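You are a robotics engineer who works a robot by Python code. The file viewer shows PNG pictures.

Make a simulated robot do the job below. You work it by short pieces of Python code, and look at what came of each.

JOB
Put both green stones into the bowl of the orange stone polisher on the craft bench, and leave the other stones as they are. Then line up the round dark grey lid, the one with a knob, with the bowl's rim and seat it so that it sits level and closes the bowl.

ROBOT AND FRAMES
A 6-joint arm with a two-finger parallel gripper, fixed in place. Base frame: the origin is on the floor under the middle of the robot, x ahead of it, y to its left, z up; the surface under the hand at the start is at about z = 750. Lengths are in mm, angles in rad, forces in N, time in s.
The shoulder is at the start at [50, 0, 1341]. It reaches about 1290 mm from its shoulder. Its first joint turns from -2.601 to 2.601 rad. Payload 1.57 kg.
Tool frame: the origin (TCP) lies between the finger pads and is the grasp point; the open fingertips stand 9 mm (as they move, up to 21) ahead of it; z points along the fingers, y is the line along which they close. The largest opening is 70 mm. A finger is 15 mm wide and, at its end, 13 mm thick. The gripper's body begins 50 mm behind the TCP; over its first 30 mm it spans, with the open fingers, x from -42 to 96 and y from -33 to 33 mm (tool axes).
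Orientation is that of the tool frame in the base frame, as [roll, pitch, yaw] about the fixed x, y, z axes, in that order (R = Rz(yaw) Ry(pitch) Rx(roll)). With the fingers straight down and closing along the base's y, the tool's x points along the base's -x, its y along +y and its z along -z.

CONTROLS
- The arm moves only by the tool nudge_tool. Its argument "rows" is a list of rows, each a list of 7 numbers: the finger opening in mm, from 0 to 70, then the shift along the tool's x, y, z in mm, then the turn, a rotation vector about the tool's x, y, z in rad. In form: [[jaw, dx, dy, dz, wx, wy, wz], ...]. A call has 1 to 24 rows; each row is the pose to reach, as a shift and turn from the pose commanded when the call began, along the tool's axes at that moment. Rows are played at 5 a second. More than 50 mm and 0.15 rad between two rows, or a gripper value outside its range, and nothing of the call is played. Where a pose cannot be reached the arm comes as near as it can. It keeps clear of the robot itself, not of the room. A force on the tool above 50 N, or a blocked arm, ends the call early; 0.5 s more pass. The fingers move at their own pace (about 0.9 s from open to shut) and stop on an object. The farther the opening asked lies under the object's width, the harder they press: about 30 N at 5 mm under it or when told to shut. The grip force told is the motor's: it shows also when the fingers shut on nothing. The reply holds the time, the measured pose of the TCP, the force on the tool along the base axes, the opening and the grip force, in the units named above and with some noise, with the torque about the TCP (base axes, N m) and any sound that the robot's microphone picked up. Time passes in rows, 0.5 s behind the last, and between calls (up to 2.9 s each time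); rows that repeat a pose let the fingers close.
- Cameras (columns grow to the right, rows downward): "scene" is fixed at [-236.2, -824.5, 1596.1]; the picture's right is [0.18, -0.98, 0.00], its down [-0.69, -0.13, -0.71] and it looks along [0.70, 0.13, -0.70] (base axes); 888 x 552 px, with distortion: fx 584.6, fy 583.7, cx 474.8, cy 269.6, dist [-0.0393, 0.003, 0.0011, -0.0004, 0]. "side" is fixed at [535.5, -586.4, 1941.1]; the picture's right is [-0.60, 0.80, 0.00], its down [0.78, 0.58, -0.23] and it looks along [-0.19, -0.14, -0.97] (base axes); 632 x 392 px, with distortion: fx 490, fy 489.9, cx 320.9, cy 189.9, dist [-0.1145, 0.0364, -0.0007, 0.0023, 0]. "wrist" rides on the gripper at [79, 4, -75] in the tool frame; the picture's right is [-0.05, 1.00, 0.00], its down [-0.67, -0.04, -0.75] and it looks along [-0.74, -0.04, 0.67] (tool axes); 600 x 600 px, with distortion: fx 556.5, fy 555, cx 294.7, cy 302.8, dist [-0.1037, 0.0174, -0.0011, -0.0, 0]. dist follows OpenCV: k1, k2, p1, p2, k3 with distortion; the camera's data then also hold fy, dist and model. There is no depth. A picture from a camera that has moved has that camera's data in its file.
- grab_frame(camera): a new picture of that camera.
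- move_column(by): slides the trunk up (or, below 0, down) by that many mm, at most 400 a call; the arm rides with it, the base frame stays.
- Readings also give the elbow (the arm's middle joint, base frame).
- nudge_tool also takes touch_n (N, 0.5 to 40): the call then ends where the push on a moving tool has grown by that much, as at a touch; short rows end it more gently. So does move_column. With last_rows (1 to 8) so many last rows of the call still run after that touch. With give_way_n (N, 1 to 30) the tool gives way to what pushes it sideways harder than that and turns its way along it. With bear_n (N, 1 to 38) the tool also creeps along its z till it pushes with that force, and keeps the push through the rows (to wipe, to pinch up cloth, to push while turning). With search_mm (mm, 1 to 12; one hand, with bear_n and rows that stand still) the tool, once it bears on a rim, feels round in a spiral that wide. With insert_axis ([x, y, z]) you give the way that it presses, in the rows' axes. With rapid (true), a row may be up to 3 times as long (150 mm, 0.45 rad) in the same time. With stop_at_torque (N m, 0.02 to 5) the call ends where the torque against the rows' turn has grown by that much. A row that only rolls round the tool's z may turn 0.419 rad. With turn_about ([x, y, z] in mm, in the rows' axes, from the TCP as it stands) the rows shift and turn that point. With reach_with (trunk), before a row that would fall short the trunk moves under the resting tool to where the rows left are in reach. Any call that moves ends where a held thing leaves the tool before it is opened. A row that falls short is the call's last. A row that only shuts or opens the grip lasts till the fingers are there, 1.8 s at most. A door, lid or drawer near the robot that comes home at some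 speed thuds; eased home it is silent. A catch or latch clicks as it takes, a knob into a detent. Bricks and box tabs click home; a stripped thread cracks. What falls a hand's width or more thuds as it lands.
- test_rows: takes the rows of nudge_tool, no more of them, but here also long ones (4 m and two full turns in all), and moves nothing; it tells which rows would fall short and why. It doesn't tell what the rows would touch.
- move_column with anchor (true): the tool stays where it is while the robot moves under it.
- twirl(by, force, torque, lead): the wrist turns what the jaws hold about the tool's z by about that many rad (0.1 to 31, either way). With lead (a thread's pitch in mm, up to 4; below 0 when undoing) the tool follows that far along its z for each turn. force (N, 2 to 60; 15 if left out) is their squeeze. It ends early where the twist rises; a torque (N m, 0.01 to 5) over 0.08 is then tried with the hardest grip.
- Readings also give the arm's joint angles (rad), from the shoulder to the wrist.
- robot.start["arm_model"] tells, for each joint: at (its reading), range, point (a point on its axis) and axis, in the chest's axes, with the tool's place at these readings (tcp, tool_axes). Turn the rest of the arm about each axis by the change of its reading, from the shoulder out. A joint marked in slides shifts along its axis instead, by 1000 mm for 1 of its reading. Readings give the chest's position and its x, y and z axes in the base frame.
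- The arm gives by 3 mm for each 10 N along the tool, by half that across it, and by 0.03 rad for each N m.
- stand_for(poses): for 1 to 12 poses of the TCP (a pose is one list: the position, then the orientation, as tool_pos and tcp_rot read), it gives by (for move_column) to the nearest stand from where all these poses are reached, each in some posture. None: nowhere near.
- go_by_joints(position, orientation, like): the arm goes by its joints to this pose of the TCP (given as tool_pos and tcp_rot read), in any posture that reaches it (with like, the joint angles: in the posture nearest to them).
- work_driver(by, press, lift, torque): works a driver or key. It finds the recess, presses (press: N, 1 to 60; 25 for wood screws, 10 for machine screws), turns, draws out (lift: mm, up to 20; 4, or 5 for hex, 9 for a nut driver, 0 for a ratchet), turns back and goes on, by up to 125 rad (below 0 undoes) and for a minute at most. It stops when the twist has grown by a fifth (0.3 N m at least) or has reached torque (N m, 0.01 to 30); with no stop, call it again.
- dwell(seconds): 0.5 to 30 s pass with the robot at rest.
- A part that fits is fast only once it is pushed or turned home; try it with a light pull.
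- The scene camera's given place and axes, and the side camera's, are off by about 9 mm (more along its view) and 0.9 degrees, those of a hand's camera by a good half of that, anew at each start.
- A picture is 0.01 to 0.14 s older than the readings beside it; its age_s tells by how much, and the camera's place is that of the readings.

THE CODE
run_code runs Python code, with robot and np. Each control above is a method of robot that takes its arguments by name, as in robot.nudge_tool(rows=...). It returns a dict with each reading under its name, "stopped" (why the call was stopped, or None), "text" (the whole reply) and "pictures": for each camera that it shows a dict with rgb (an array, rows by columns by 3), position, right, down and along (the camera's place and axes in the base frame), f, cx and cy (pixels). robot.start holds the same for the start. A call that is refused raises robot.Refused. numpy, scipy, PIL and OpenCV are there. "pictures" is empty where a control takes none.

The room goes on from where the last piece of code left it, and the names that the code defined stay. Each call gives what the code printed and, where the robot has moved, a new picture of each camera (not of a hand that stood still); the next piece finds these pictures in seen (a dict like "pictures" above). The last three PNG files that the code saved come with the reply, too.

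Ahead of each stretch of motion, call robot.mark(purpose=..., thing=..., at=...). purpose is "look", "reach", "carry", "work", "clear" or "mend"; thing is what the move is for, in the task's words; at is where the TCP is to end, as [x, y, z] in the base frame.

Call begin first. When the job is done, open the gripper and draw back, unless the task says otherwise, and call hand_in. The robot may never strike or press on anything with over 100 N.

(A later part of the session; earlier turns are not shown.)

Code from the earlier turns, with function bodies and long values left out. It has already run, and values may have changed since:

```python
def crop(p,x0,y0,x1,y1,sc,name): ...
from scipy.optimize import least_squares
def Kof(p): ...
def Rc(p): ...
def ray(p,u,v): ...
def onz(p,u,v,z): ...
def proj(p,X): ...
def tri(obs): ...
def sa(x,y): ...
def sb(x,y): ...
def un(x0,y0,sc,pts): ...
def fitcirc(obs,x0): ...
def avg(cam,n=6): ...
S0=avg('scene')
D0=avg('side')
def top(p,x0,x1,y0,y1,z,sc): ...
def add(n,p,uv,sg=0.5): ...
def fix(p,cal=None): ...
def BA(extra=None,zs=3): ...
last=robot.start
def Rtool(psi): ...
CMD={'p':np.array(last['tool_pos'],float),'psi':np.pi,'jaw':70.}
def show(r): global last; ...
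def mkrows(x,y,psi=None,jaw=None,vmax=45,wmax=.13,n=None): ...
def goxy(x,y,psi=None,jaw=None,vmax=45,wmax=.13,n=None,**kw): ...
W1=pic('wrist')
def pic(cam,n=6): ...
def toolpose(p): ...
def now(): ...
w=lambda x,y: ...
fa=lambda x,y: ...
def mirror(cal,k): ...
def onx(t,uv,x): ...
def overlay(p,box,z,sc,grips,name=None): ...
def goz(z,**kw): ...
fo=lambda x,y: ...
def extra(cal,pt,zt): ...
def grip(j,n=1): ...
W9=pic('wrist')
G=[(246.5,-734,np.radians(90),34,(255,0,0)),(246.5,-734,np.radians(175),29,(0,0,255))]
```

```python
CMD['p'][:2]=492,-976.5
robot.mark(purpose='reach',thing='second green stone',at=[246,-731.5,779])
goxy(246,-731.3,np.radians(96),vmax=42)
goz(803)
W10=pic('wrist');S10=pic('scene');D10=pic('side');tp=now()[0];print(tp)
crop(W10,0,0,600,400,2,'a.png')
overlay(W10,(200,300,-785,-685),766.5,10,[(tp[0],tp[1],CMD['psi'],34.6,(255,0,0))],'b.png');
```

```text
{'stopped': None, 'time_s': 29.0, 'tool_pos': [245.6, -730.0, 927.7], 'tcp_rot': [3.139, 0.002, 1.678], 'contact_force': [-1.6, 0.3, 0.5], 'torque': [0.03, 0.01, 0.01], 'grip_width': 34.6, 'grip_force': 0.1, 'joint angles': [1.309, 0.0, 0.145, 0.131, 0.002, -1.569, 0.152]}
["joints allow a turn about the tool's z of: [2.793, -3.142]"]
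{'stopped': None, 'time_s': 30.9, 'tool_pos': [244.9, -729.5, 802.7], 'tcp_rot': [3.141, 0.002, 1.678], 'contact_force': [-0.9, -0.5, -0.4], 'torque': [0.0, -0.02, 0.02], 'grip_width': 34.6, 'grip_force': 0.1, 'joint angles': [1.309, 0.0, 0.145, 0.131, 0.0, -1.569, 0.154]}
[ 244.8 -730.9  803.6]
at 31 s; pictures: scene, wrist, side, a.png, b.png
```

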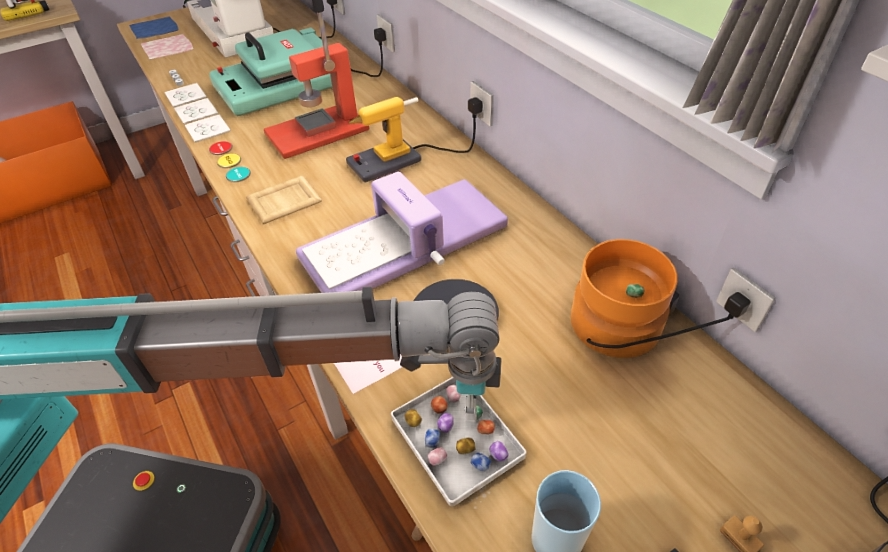

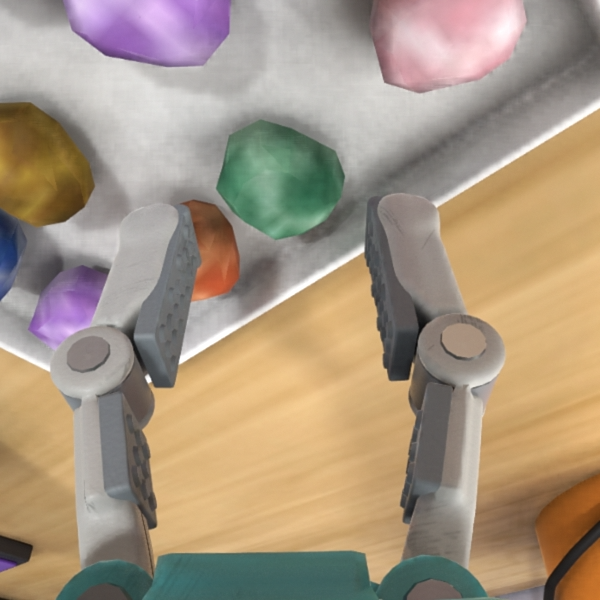

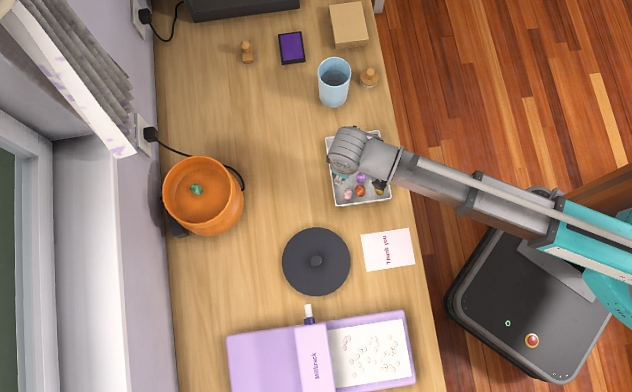

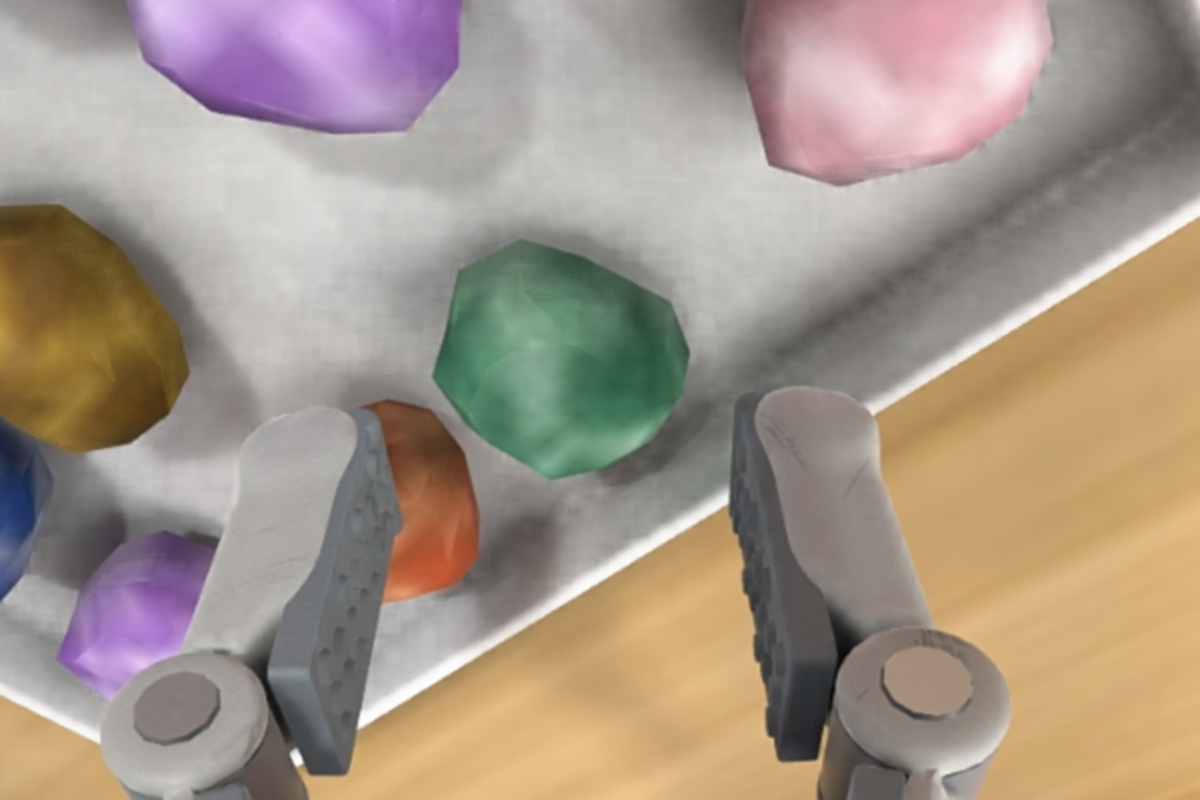

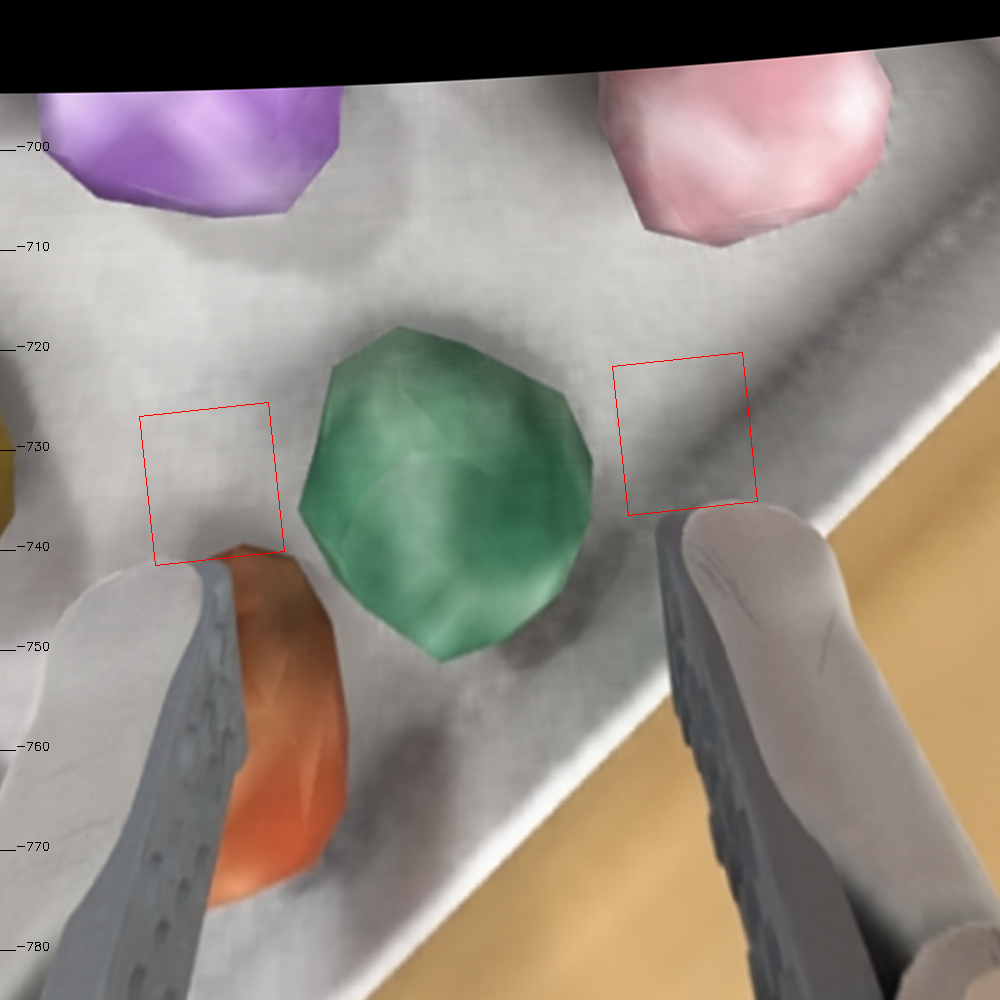

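```python
r=goz(777.5,touch_n=4)
if not r['stopped']:
    W11=pic('wrist');crop(W11,0,0,600,400,2,'a.png')
    grip(21)
```

```text
{'stopped': None, 'time_s': 33.0, 'tool_pos': [245.2, -730.5, 776.1], 'tcp_rot': [3.141, 0.002, 1.678], 'contact_force': [0.0, 0.3, -0.6], 'torque': [-0.01, -0.03, -0.02], 'grip_width': 34.6, 'grip_force': 0.1, 'joint angles': [1.309, 0.0, 0.145, 0.131, 0.0, -1.569, 0.154]}
{'stopped': None, 'time_s': 34.2, 'tool_pos': [245.2, -730.3, 776.5], 'tcp_rot': [3.139, 0.002, 1.678], 'contact_force': [-0.9, -0.1, 3.5], 'torque': [0.02, -0.05, 0.01], 'grip_width': 29.4, 'grip_force': 29.7, 'joint angles': [1.309, 0.0, 0.145, 0.131, 0.002, -1.569, 0.154]}
['mean force: [-0.01, 0.06, 1.46]', "joints allow a turn about the tool's z of: [2.793, -3.142]"]
at 34 s; pictures: scene, wrist, side, a.png
```

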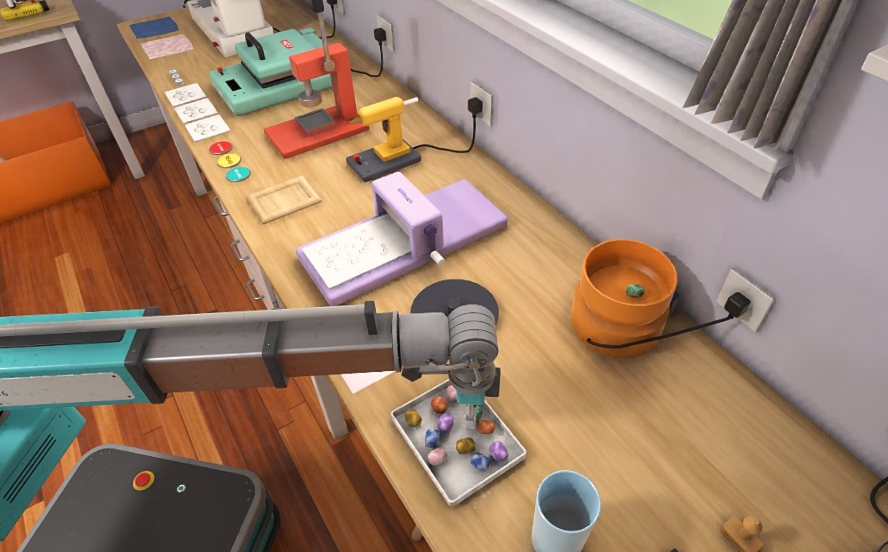

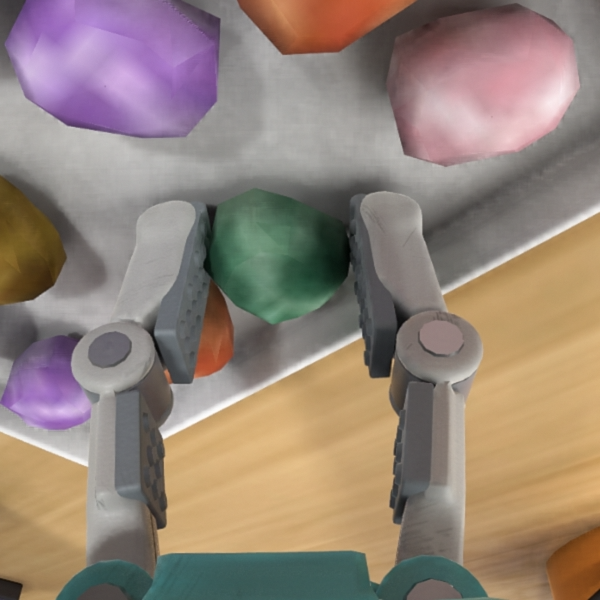

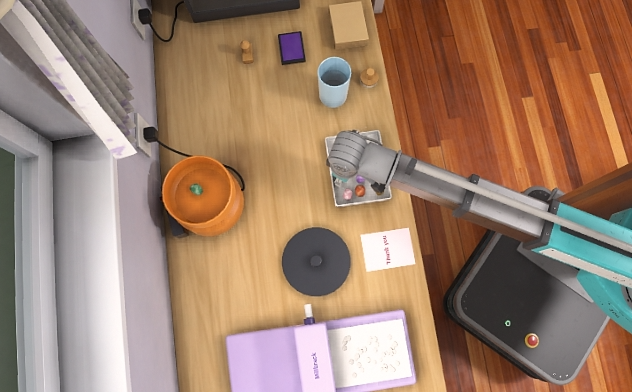

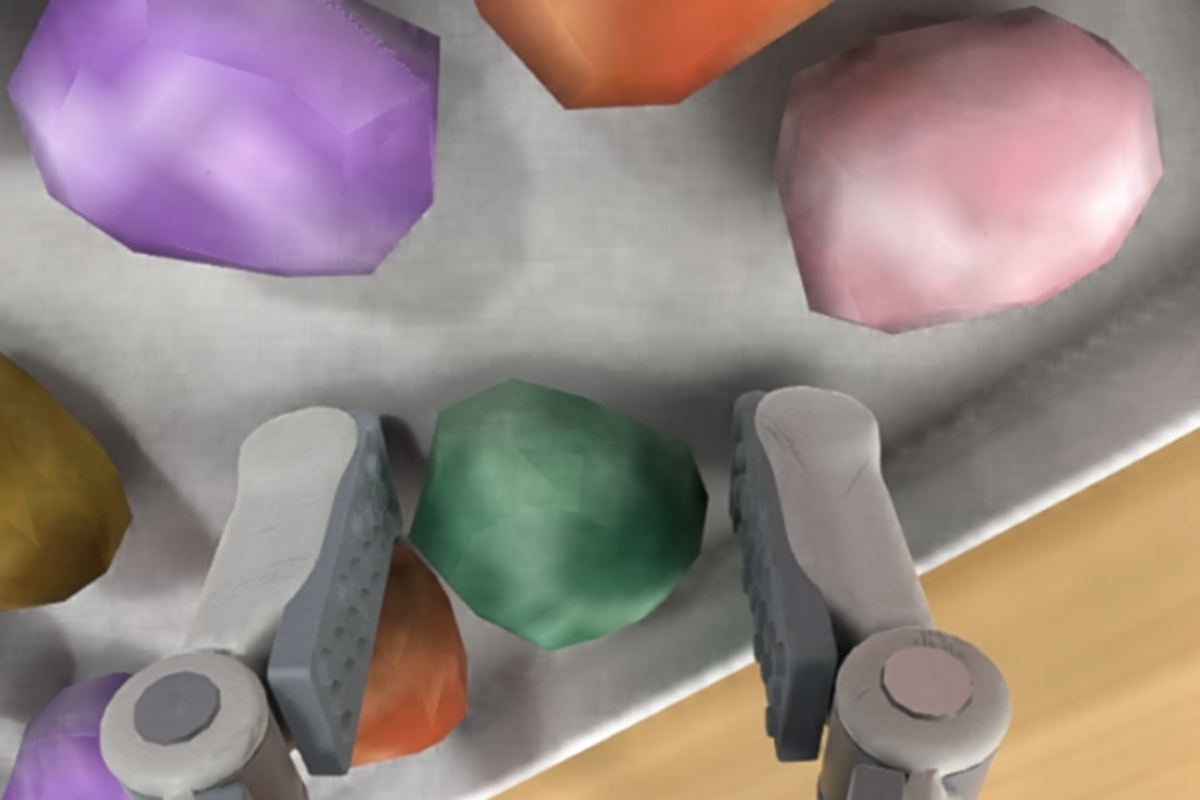

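```python
robot.mark(purpose='carry',thing='second green stone',at=[486,-936,852])
r=goz(928)
assert r['grip_width']>24 and not r['stopped']
CMD['p'][:2]=245.2,-730.5
r=goxy(486,-936,vmax=42)
assert r['grip_width']>24 and not r['stopped']
W12=pic('wrist');S12=pic('scene');D12=pic('side')
goz(862)
W13=pic('wrist')
r=goz(847,touch_n=3)
crop(W12,0,0,600,600,2,'a.png')
```

```text
{'stopped': None, 'time_s': 36.5, 'tool_pos': [246.8, -730.9, 927.8], 'tcp_rot': [3.139, 0.002, 1.678], 'contact_force': [0.2, 1.1, -0.7], 'torque': [-0.01, -0.02, -0.01], 'grip_width': 29.0, 'grip_force': 27.8, 'joint angles': [1.309, 0.0, 0.145, 0.131, 0.0, -1.569, 0.154]}
{'stopped': None, 'time_s': 39.1, 'tool_pos': [486.7, -935.0, 929.2], 'tcp_rot': [3.139, 0.002, 1.678], 'contact_force': [0.1, 0.0, -1.0], 'torque': [0.03, 0.03, 0.01], 'grip_width': 29.0, 'grip_force': 28.8, 'joint angles': [1.134, 0.0, 0.283, 0.271, 0.0, -1.569, 0.328]}
["joints allow a turn about the tool's z of: [2.618, -3.316]"]
{'stopped': None, 'time_s': 40.5, 'tool_pos': [486.9, -935.2, 862.5], 'tcp_rot': [3.141, 0.002, 1.678], 'contact_force': [0.7, -0.2, -0.5], 'torque': [-0.01, 0.03, 0.01], 'grip_width': 29.0, 'grip_force': 28.5, 'joint angles': [1.134, 0.0, 0.283, 0.271, 0.0, -1.569, 0.328]}
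{'stopped': 'the force on the tool changed by as much as was asked; the commanded pose is now the measured one', 'time_s': 41.9, 'tool_pos': [487.2, -936.3, 852.6], 'tcp_rot': [3.139, 0.002, 1.678], 'contact_force': [-0.3, 0.5, 2.9], 'torque': [0.01, -0.01, -0.02], 'grip_width': 29.0, 'grip_force': 28.5, 'joint angles': [1.134, 0.0, 0.283, 0.271, 0.002, -1.569, 0.328]}
['stopped: the force on the tool changed by as much as was asked; the commanded pose is now the measured one']
at 42 s; pictures: scene, wrist, side, a.png
```

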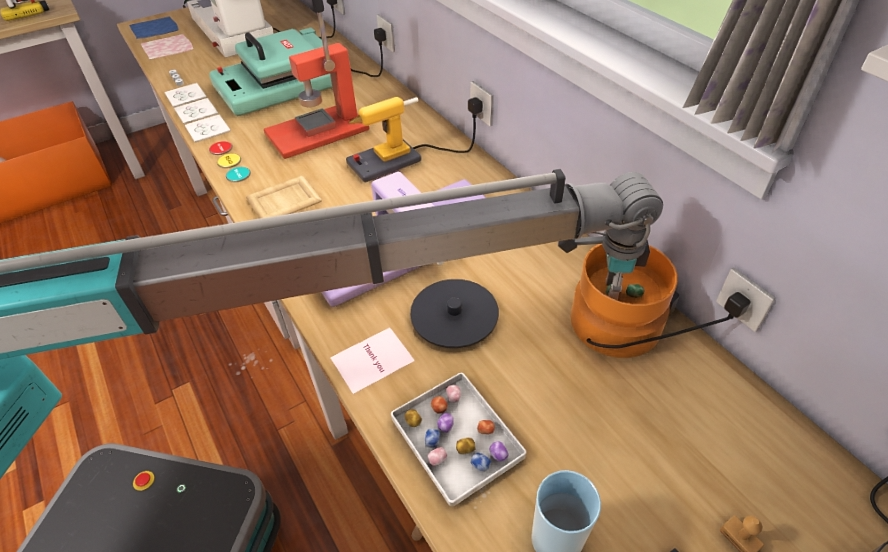

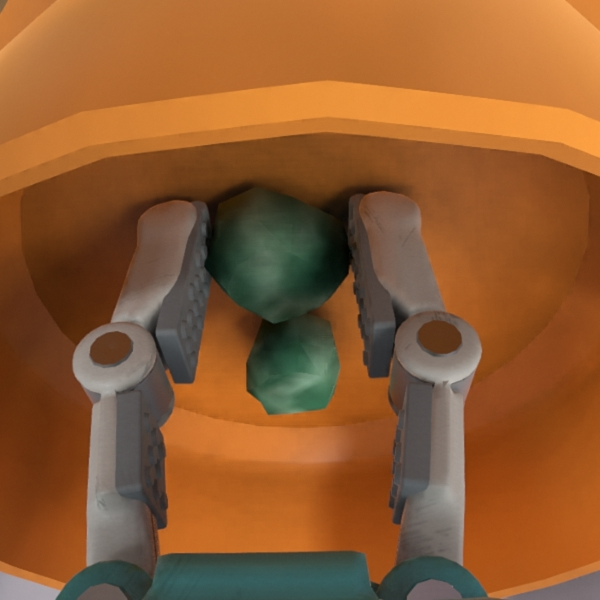

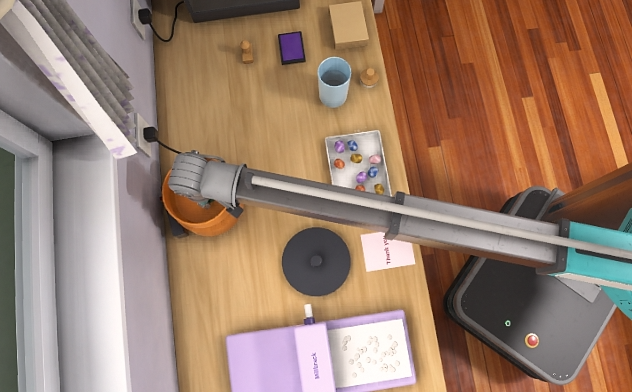

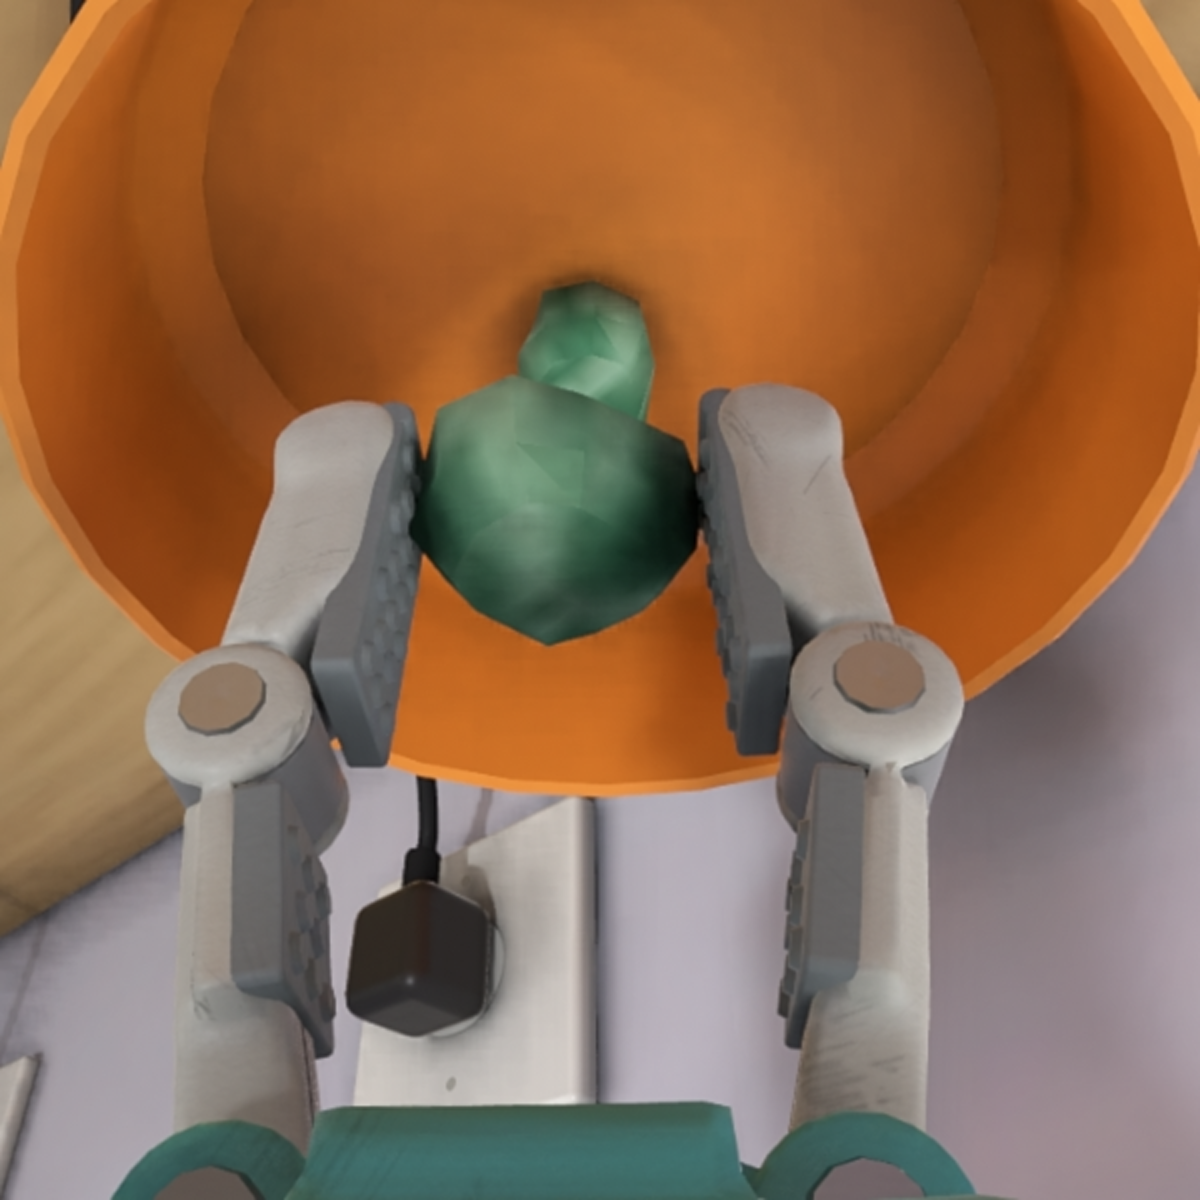

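```python
W14=pic('wrist')
robot.mark(purpose='clear',thing='second green stone',at=[487,-936,926])
grip(42)
goz(926)
W15=pic('wrist');S15=pic('scene');D15=pic('side');print(now()[0])
crop(W15,0,0,600,600,2,'a.png')
crop(W14,0,0,600,600,2,'b.png')
crop(W9,0,0,600,600,2,'c.png')
```

```text
{'stopped': None, 'time_s': 42.5, 'tool_pos': [487.2, -936.4, 852.2], 'tcp_rot': [3.139, 0.002, 1.678], 'contact_force': [0.0, 0.6, -0.2], 'torque': [-0.01, 0.0, 0.0], 'grip_width': 41.4, 'grip_force': 0.1, 'joint angles': [1.134, 0.0, 0.283, 0.271, 0.002, -1.567, 0.328]}
['mean force: [0.25, -0.03, 1.2]', "joints allow a turn about the tool's z of: [2.618, -3.316]"]
{'stopped': None, 'time_s': 43.8, 'tool_pos': [487.4, -935.7, 926.7], 'tcp_rot': [3.139, 0.002, 1.678], 'contact_force': [-1.0, 0.6, -0.7], 'torque': [-0.03, 0.03, -0.01], 'grip_width': 41.4, 'grip_force': 0.0, 'joint angles': [1.134, 0.0, 0.283, 0.271, 0.002, -1.567, 0.328]}
[ 488.  -935.3  924.5]
at 44 s; pictures: scene, wrist, side, a.png, b.png, c.png
```

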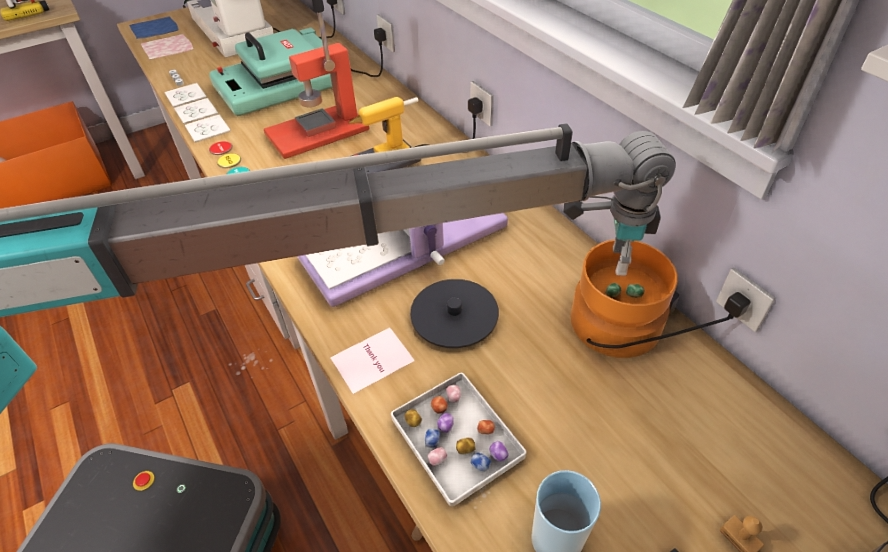

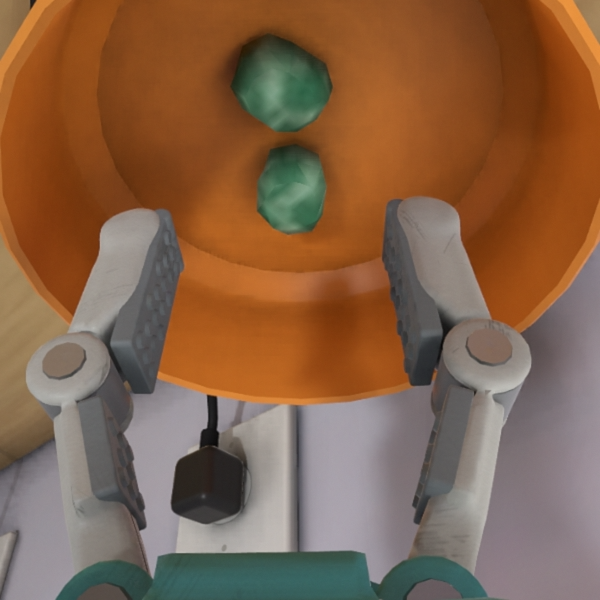

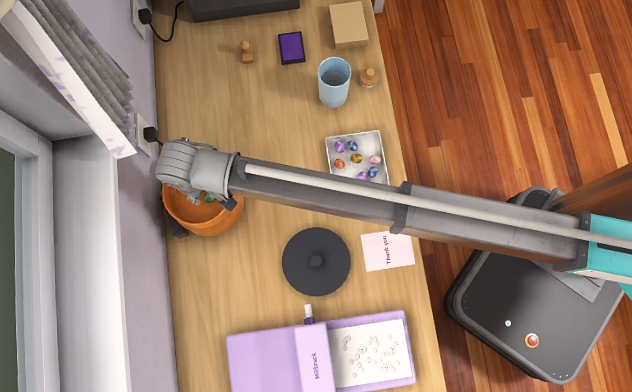

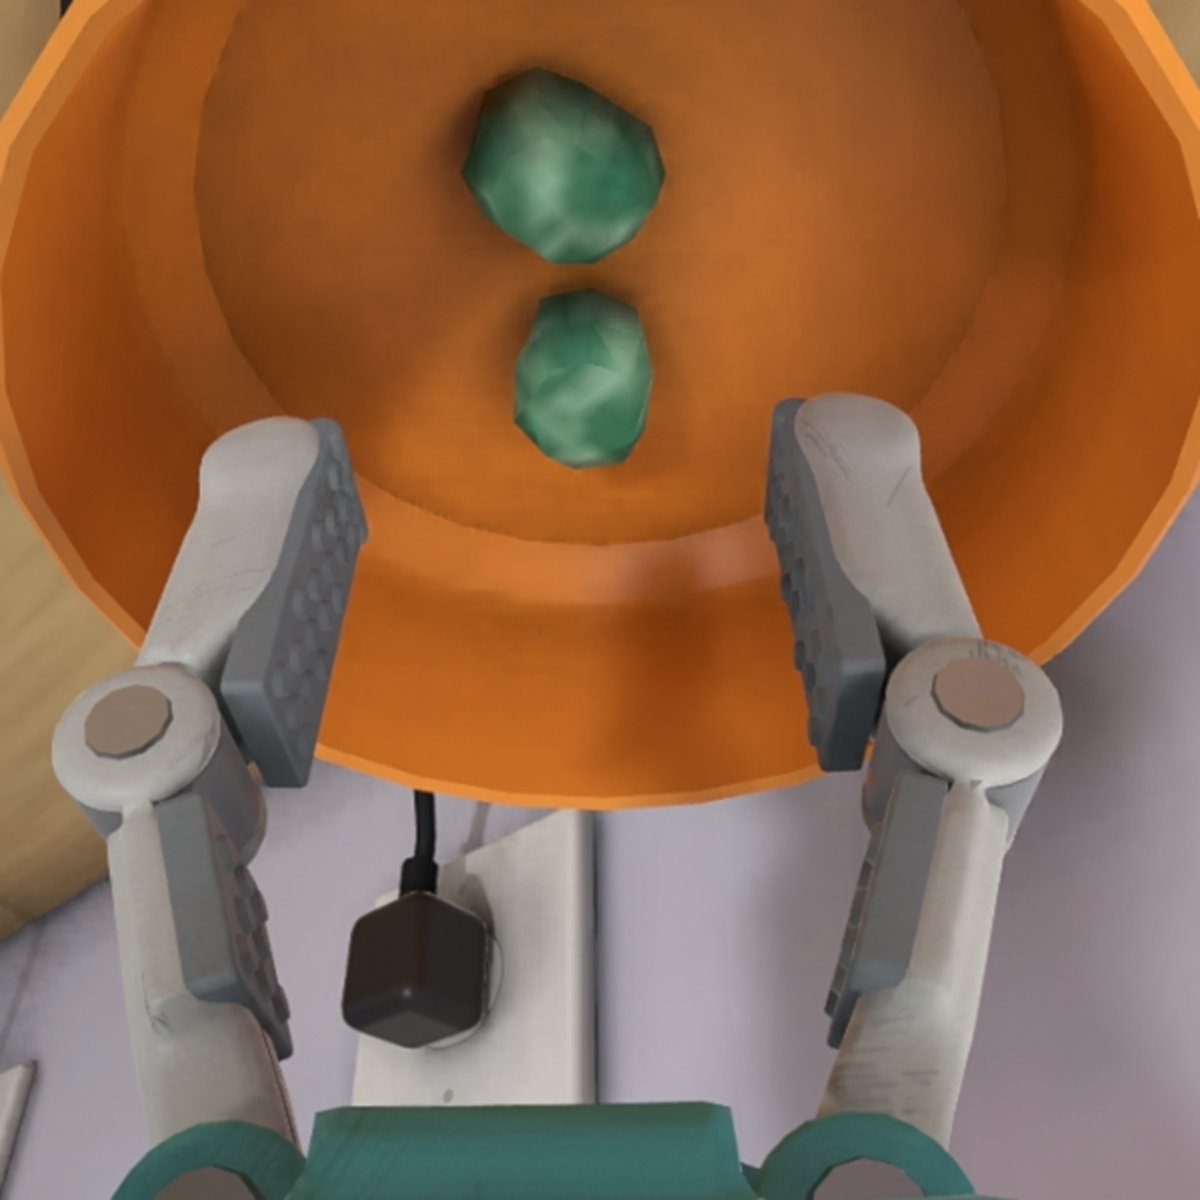

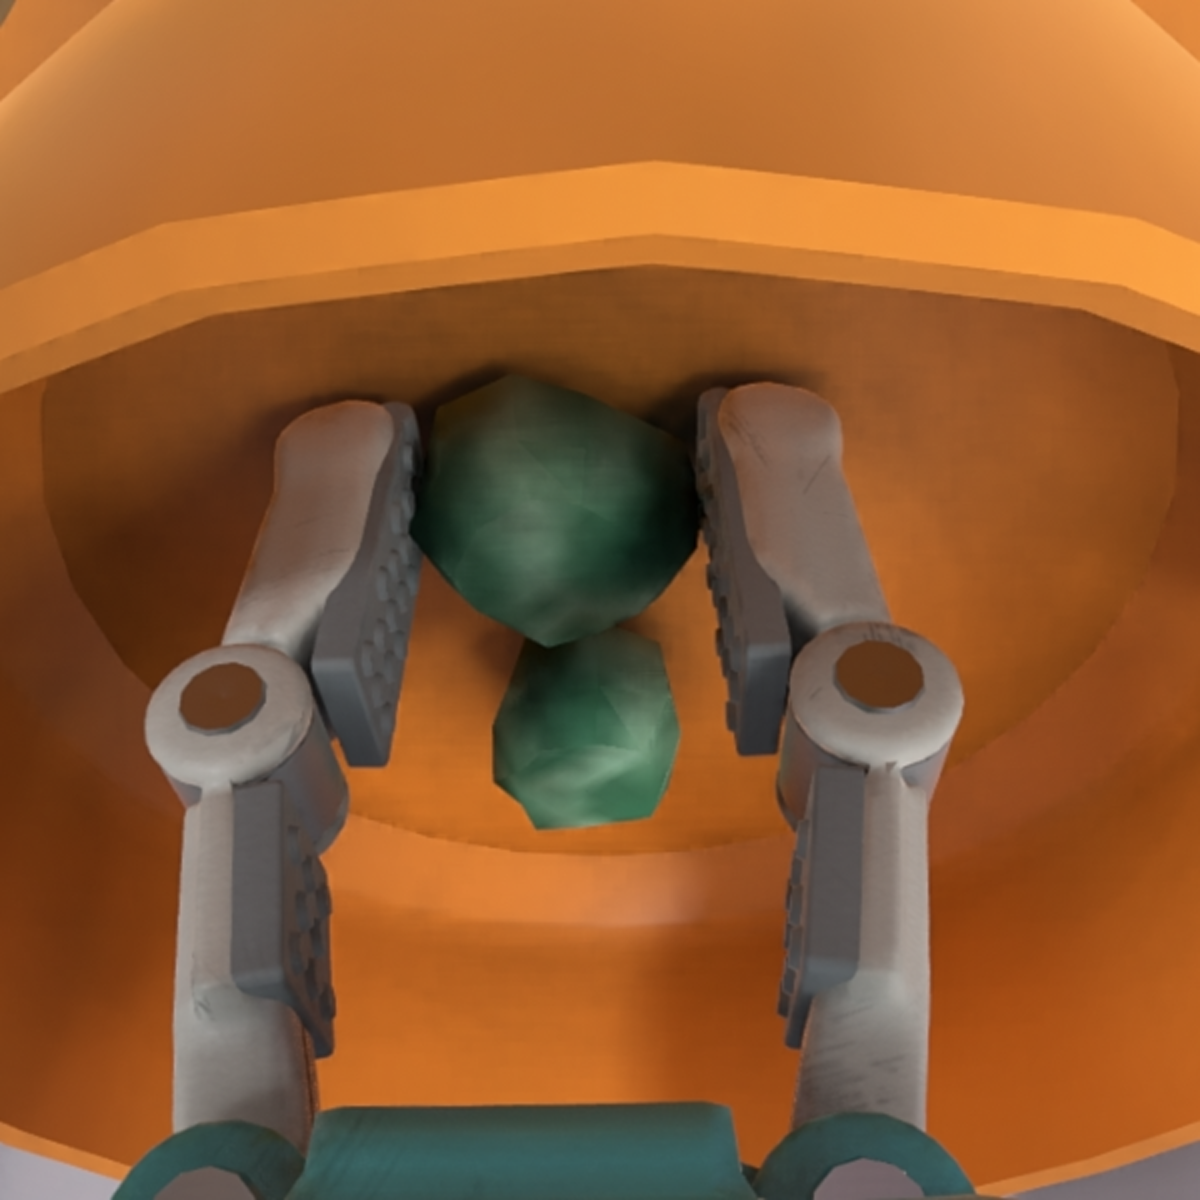

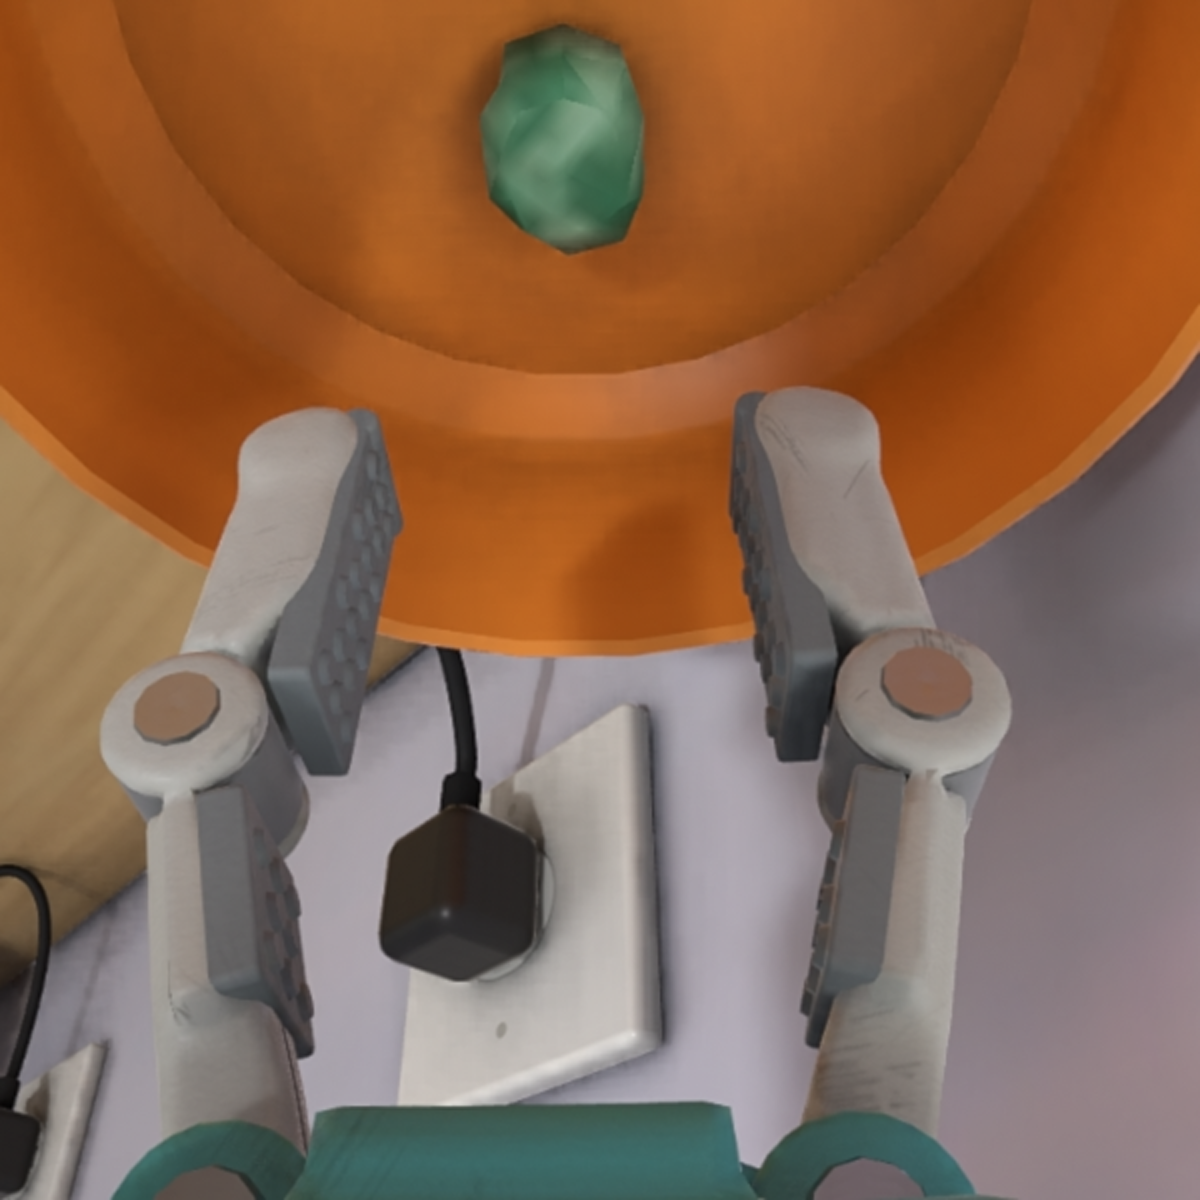

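```python
ws=lambda L:un(0,0,2,L)
r15=ws([(60,15),(10,100),(8,490),(70,580),(135,648),(330,761),(450,796),(600,810),(750,793),(812,780),(1050,660),(1132,582),(1195,490),(1195,85),(1147,5)])
r14=ws([(5,286),(161,225),(400,193),(655,160),(900,189),(1135,218),(1195,242),(5,1143),(115,1183),(995,1190),(1100,1172),(1195,1143)])
r9=ws([(5,421),(80,487),(200,565),(390,639),(480,654),(600,657),(750,640),(930,572),(1060,494),(1150,411),(1195,360)])
r12=ws([(83,3),(14,120),(3,165),(22,475),(88,576),(175,657),(400,772),(500,790),(600,797),(760,781),(975,694),(1050,645),(1120,574),(1185,475),(1195,105),(1142,3)])
np.set_printoptions(precision=2)
print('all',fitcirc([(fix(W15),r15),(fix(W14),r14),(fix(W9),r9),(fix(W12),r12)],[495,-960,885,80]))
for z in (884,885,886):
  for p,pts in ((W15,r15),(W14,r14),(W9,r9),(W12,r12)):
    X=np.array([onz(fix(p),u,v,z) for u,v in pts])
    o=least_squares(lambda c:np.hypot(X[:,0]-c[0],X[:,1]-c[1])-c[2],[495,-960,80]);print(z,o.x,np.std(o.fun),toolpose(p)[0])
S=fix(S0)
print('knob base',onz(S,*un(400,265,9,[(490,455)])[0],761),'knob w',np.linalg.norm(onz(S,*un(400,265,9,[(424,340)])[0],784)-onz(S,*un(400,265,9,[(554,338)])[0],784)))
```

```text
all (array([ 493.96, -957.56,  887.12,   78.31]), np.float64(0.7102569187820041))
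884 [ 494.47 -959.97   80.32] 0.273980993980764 [ 487.98 -935.34  924.47]
884 [ 494.74 -966.16   85.56] 1.193137511565616 [ 487.98 -936.19  853.12]
884 [ 493.95 -960.55   79.87] 0.2735844684173667 [ 492.25 -976.67  926.71]
884 [ 493.84 -960.63   80.58] 0.4585947422203639 [ 486.84 -934.8   928.22]
885 [ 494.4  -959.06   79.58] 0.27146013702717237 [ 487.98 -935.34  924.47]
885 [ 494.52 -963.38   83.27] 1.1612248442465773 [ 487.98 -936.19  853.12]
885 [ 494.   -960.03   79.14] 0.2711149612759202 [ 492.25 -976.67  926.71]
885 [ 493.77 -959.74   79.86] 0.45451776063539956 [ 486.84 -934.8   928.22]
886 [ 494.32 -958.16   78.84] 0.26893928007354917 [ 487.98 -935.34  924.47]
886 [ 494.3  -960.59   80.98] 1.1293121769275074 [ 487.98 -936.19  853.12]
886 [ 494.04 -959.51   78.42] 0.26864545413449625 [ 492.25 -976.67  926.71]
886 [ 493.69 -958.86   79.15] 0.4504407790504103 [ 486.84 -934.8   928.22]
knob base [ 443.37 -661.82  761.  ] knob w 26.673836626966217
at 44 s; pictures: none, as the robot has not moved
```

```python
CMD['p'][:2]=487.3,-935.9
robot.mark(purpose='reach',thing='lid knob',at=[454,-659.5,785])
goxy(454,-659.5,vmax=42)
goz(822)
W16=pic('wrist');S16=pic('scene');D16=pic('side');tp=now()[0];print(tp)
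crop(W16,0,0,600,600,2,'a.png')
overlay(W16,(404,504,-710,-610),784.3,10,[(tp[0],tp[1],CMD['psi'],41.4,(255,0,0))],'b.png');
```

```text
{'stopped': None, 'time_s': 46.2, 'tool_pos': [451.2, -658.1, 927.4], 'tcp_rot': [3.139, 0.002, 1.678], 'contact_force': [0.1, -0.2, -0.6], 'torque': [0.0, -0.03, -0.02], 'grip_width': 41.4, 'grip_force': 0.0, 'joint angles': [1.023, 0.0, 0.15, 0.14, 0.002, -1.567, 0.44]}
["joints allow a turn about the tool's z of: [2.443, -3.316]"]
{'stopped': None, 'time_s': 48.0, 'tool_pos': [451.6, -658.3, 821.4], 'tcp_rot': [3.139, 0.002, 1.678], 'contact_force': [0.5, -1.0, 0.9], 'torque': [0.0, 0.0, -0.01], 'grip_width': 41.4, 'grip_force': 0.0, 'joint angles': [1.023, 0.0, 0.15, 0.14, 0.002, -1.567, 0.44]}
[ 450.96 -656.37  822.1 ]
at 48 s; pictures: scene, wrist, side, a.png, b.png
```

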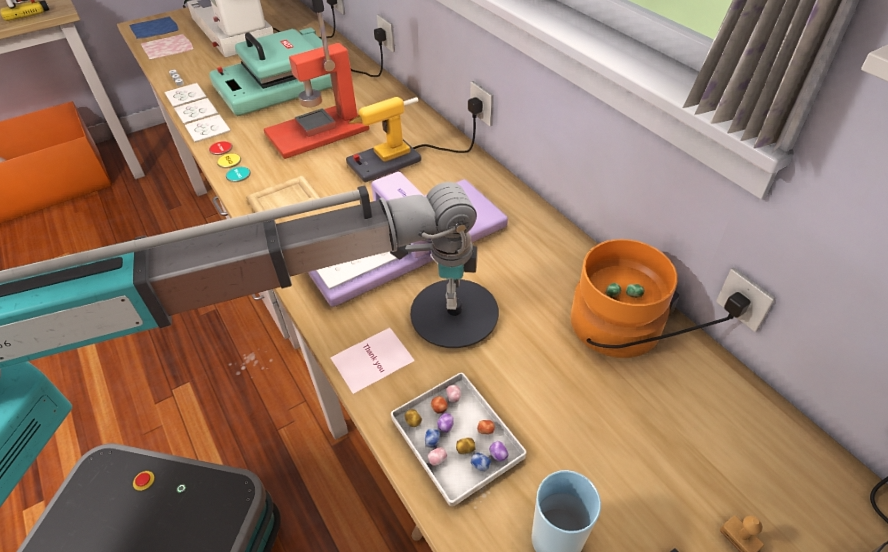

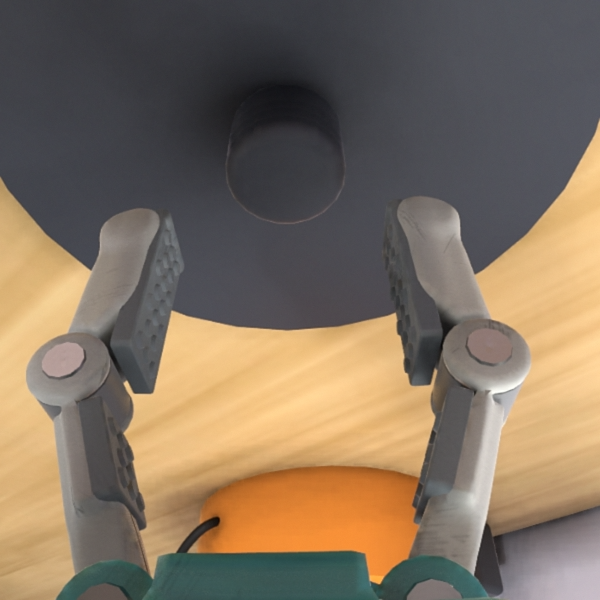

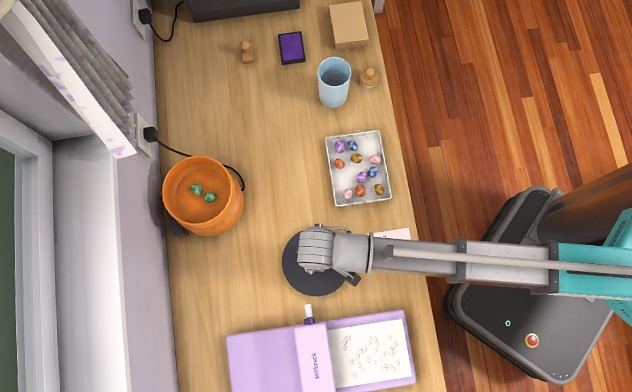

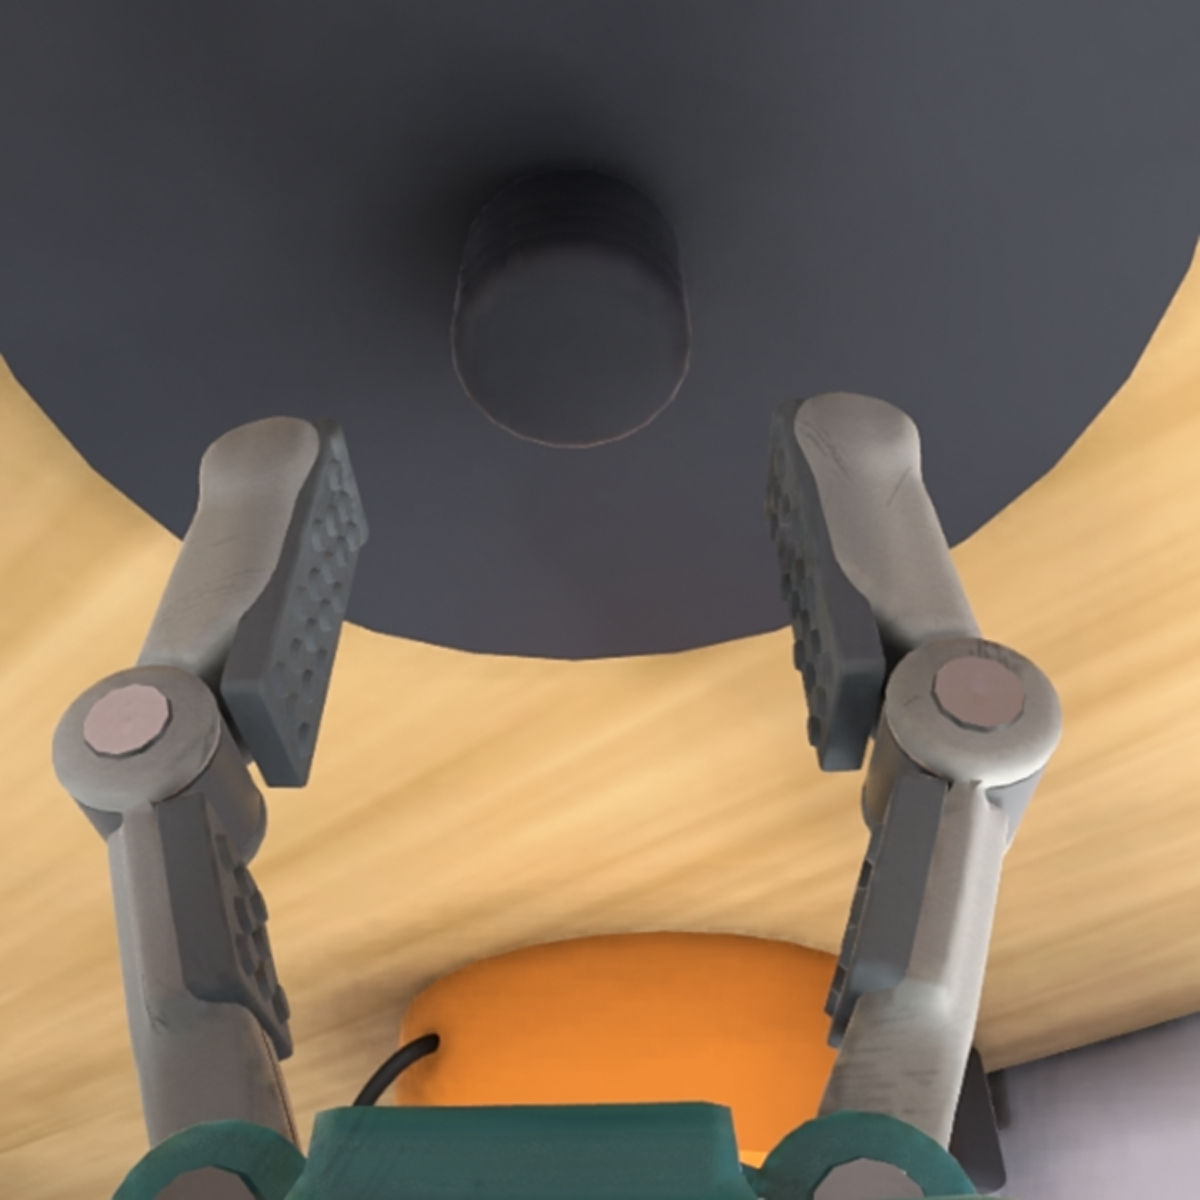

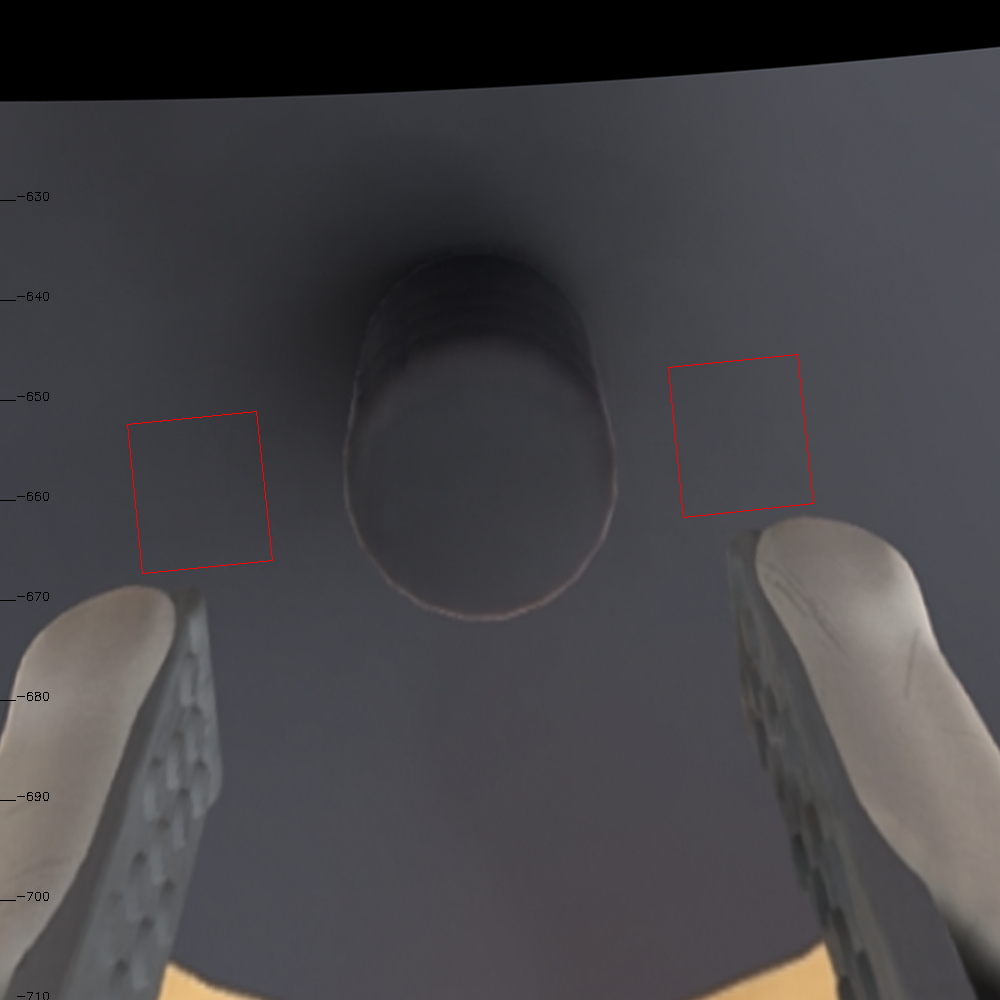

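```python
l16=ws([(2,355),(14,378),(93,469),(178,537),(350,623),(378,632),(474,653),(575,660),(680,652),(780,630),(955,545),(1052,470),(1130,378),(1190,266)])
def circ_at(p,pts,z,c0):
    X=np.array([onz(p,u,v,z) for u,v in pts])
    o=least_squares(lambda c:np.hypot(X[:,0]-c[0],X[:,1]-c[1])-c[2],c0);return o.x,round(float(np.std(o.fun)),2)
for z in (759,761,763,765): print(z,circ_at(fix(W16),l16,z,[452,-658,82]), onz(fix(W16),*w(572,168),z))
k16=ws([(451,335),(460,380),(495,423),(570,447),(645,425),(682,378),(691,335)])
for z in (782,784,786): print(z,circ_at(fix(W16),k16,z,[452,-658,13]))
crop(S16,400,265,510,360,9,'a.png')
```

```text
759 (array([ 452.32, -661.09,   84.33]), 0.19) [ 451.6  -647.93  759.  ]
761 (array([ 452.28, -659.88,   83.05]), 0.19) [ 451.57 -646.93  761.  ]
763 (array([ 452.23, -658.68,   81.76]), 0.18) [ 451.53 -645.93  763.  ]
765 (array([ 452.19, -657.48,   80.48]), 0.18) [ 451.5  -644.93  765.  ]
782 (array([ 452.08, -659.71,   13.99]), 0.18)
784 (array([ 452.03, -658.28,   13.73]), 0.17)
786 (array([ 451.98, -656.85,   13.47]), 0.17)
at 48 s; pictures: a.png
```

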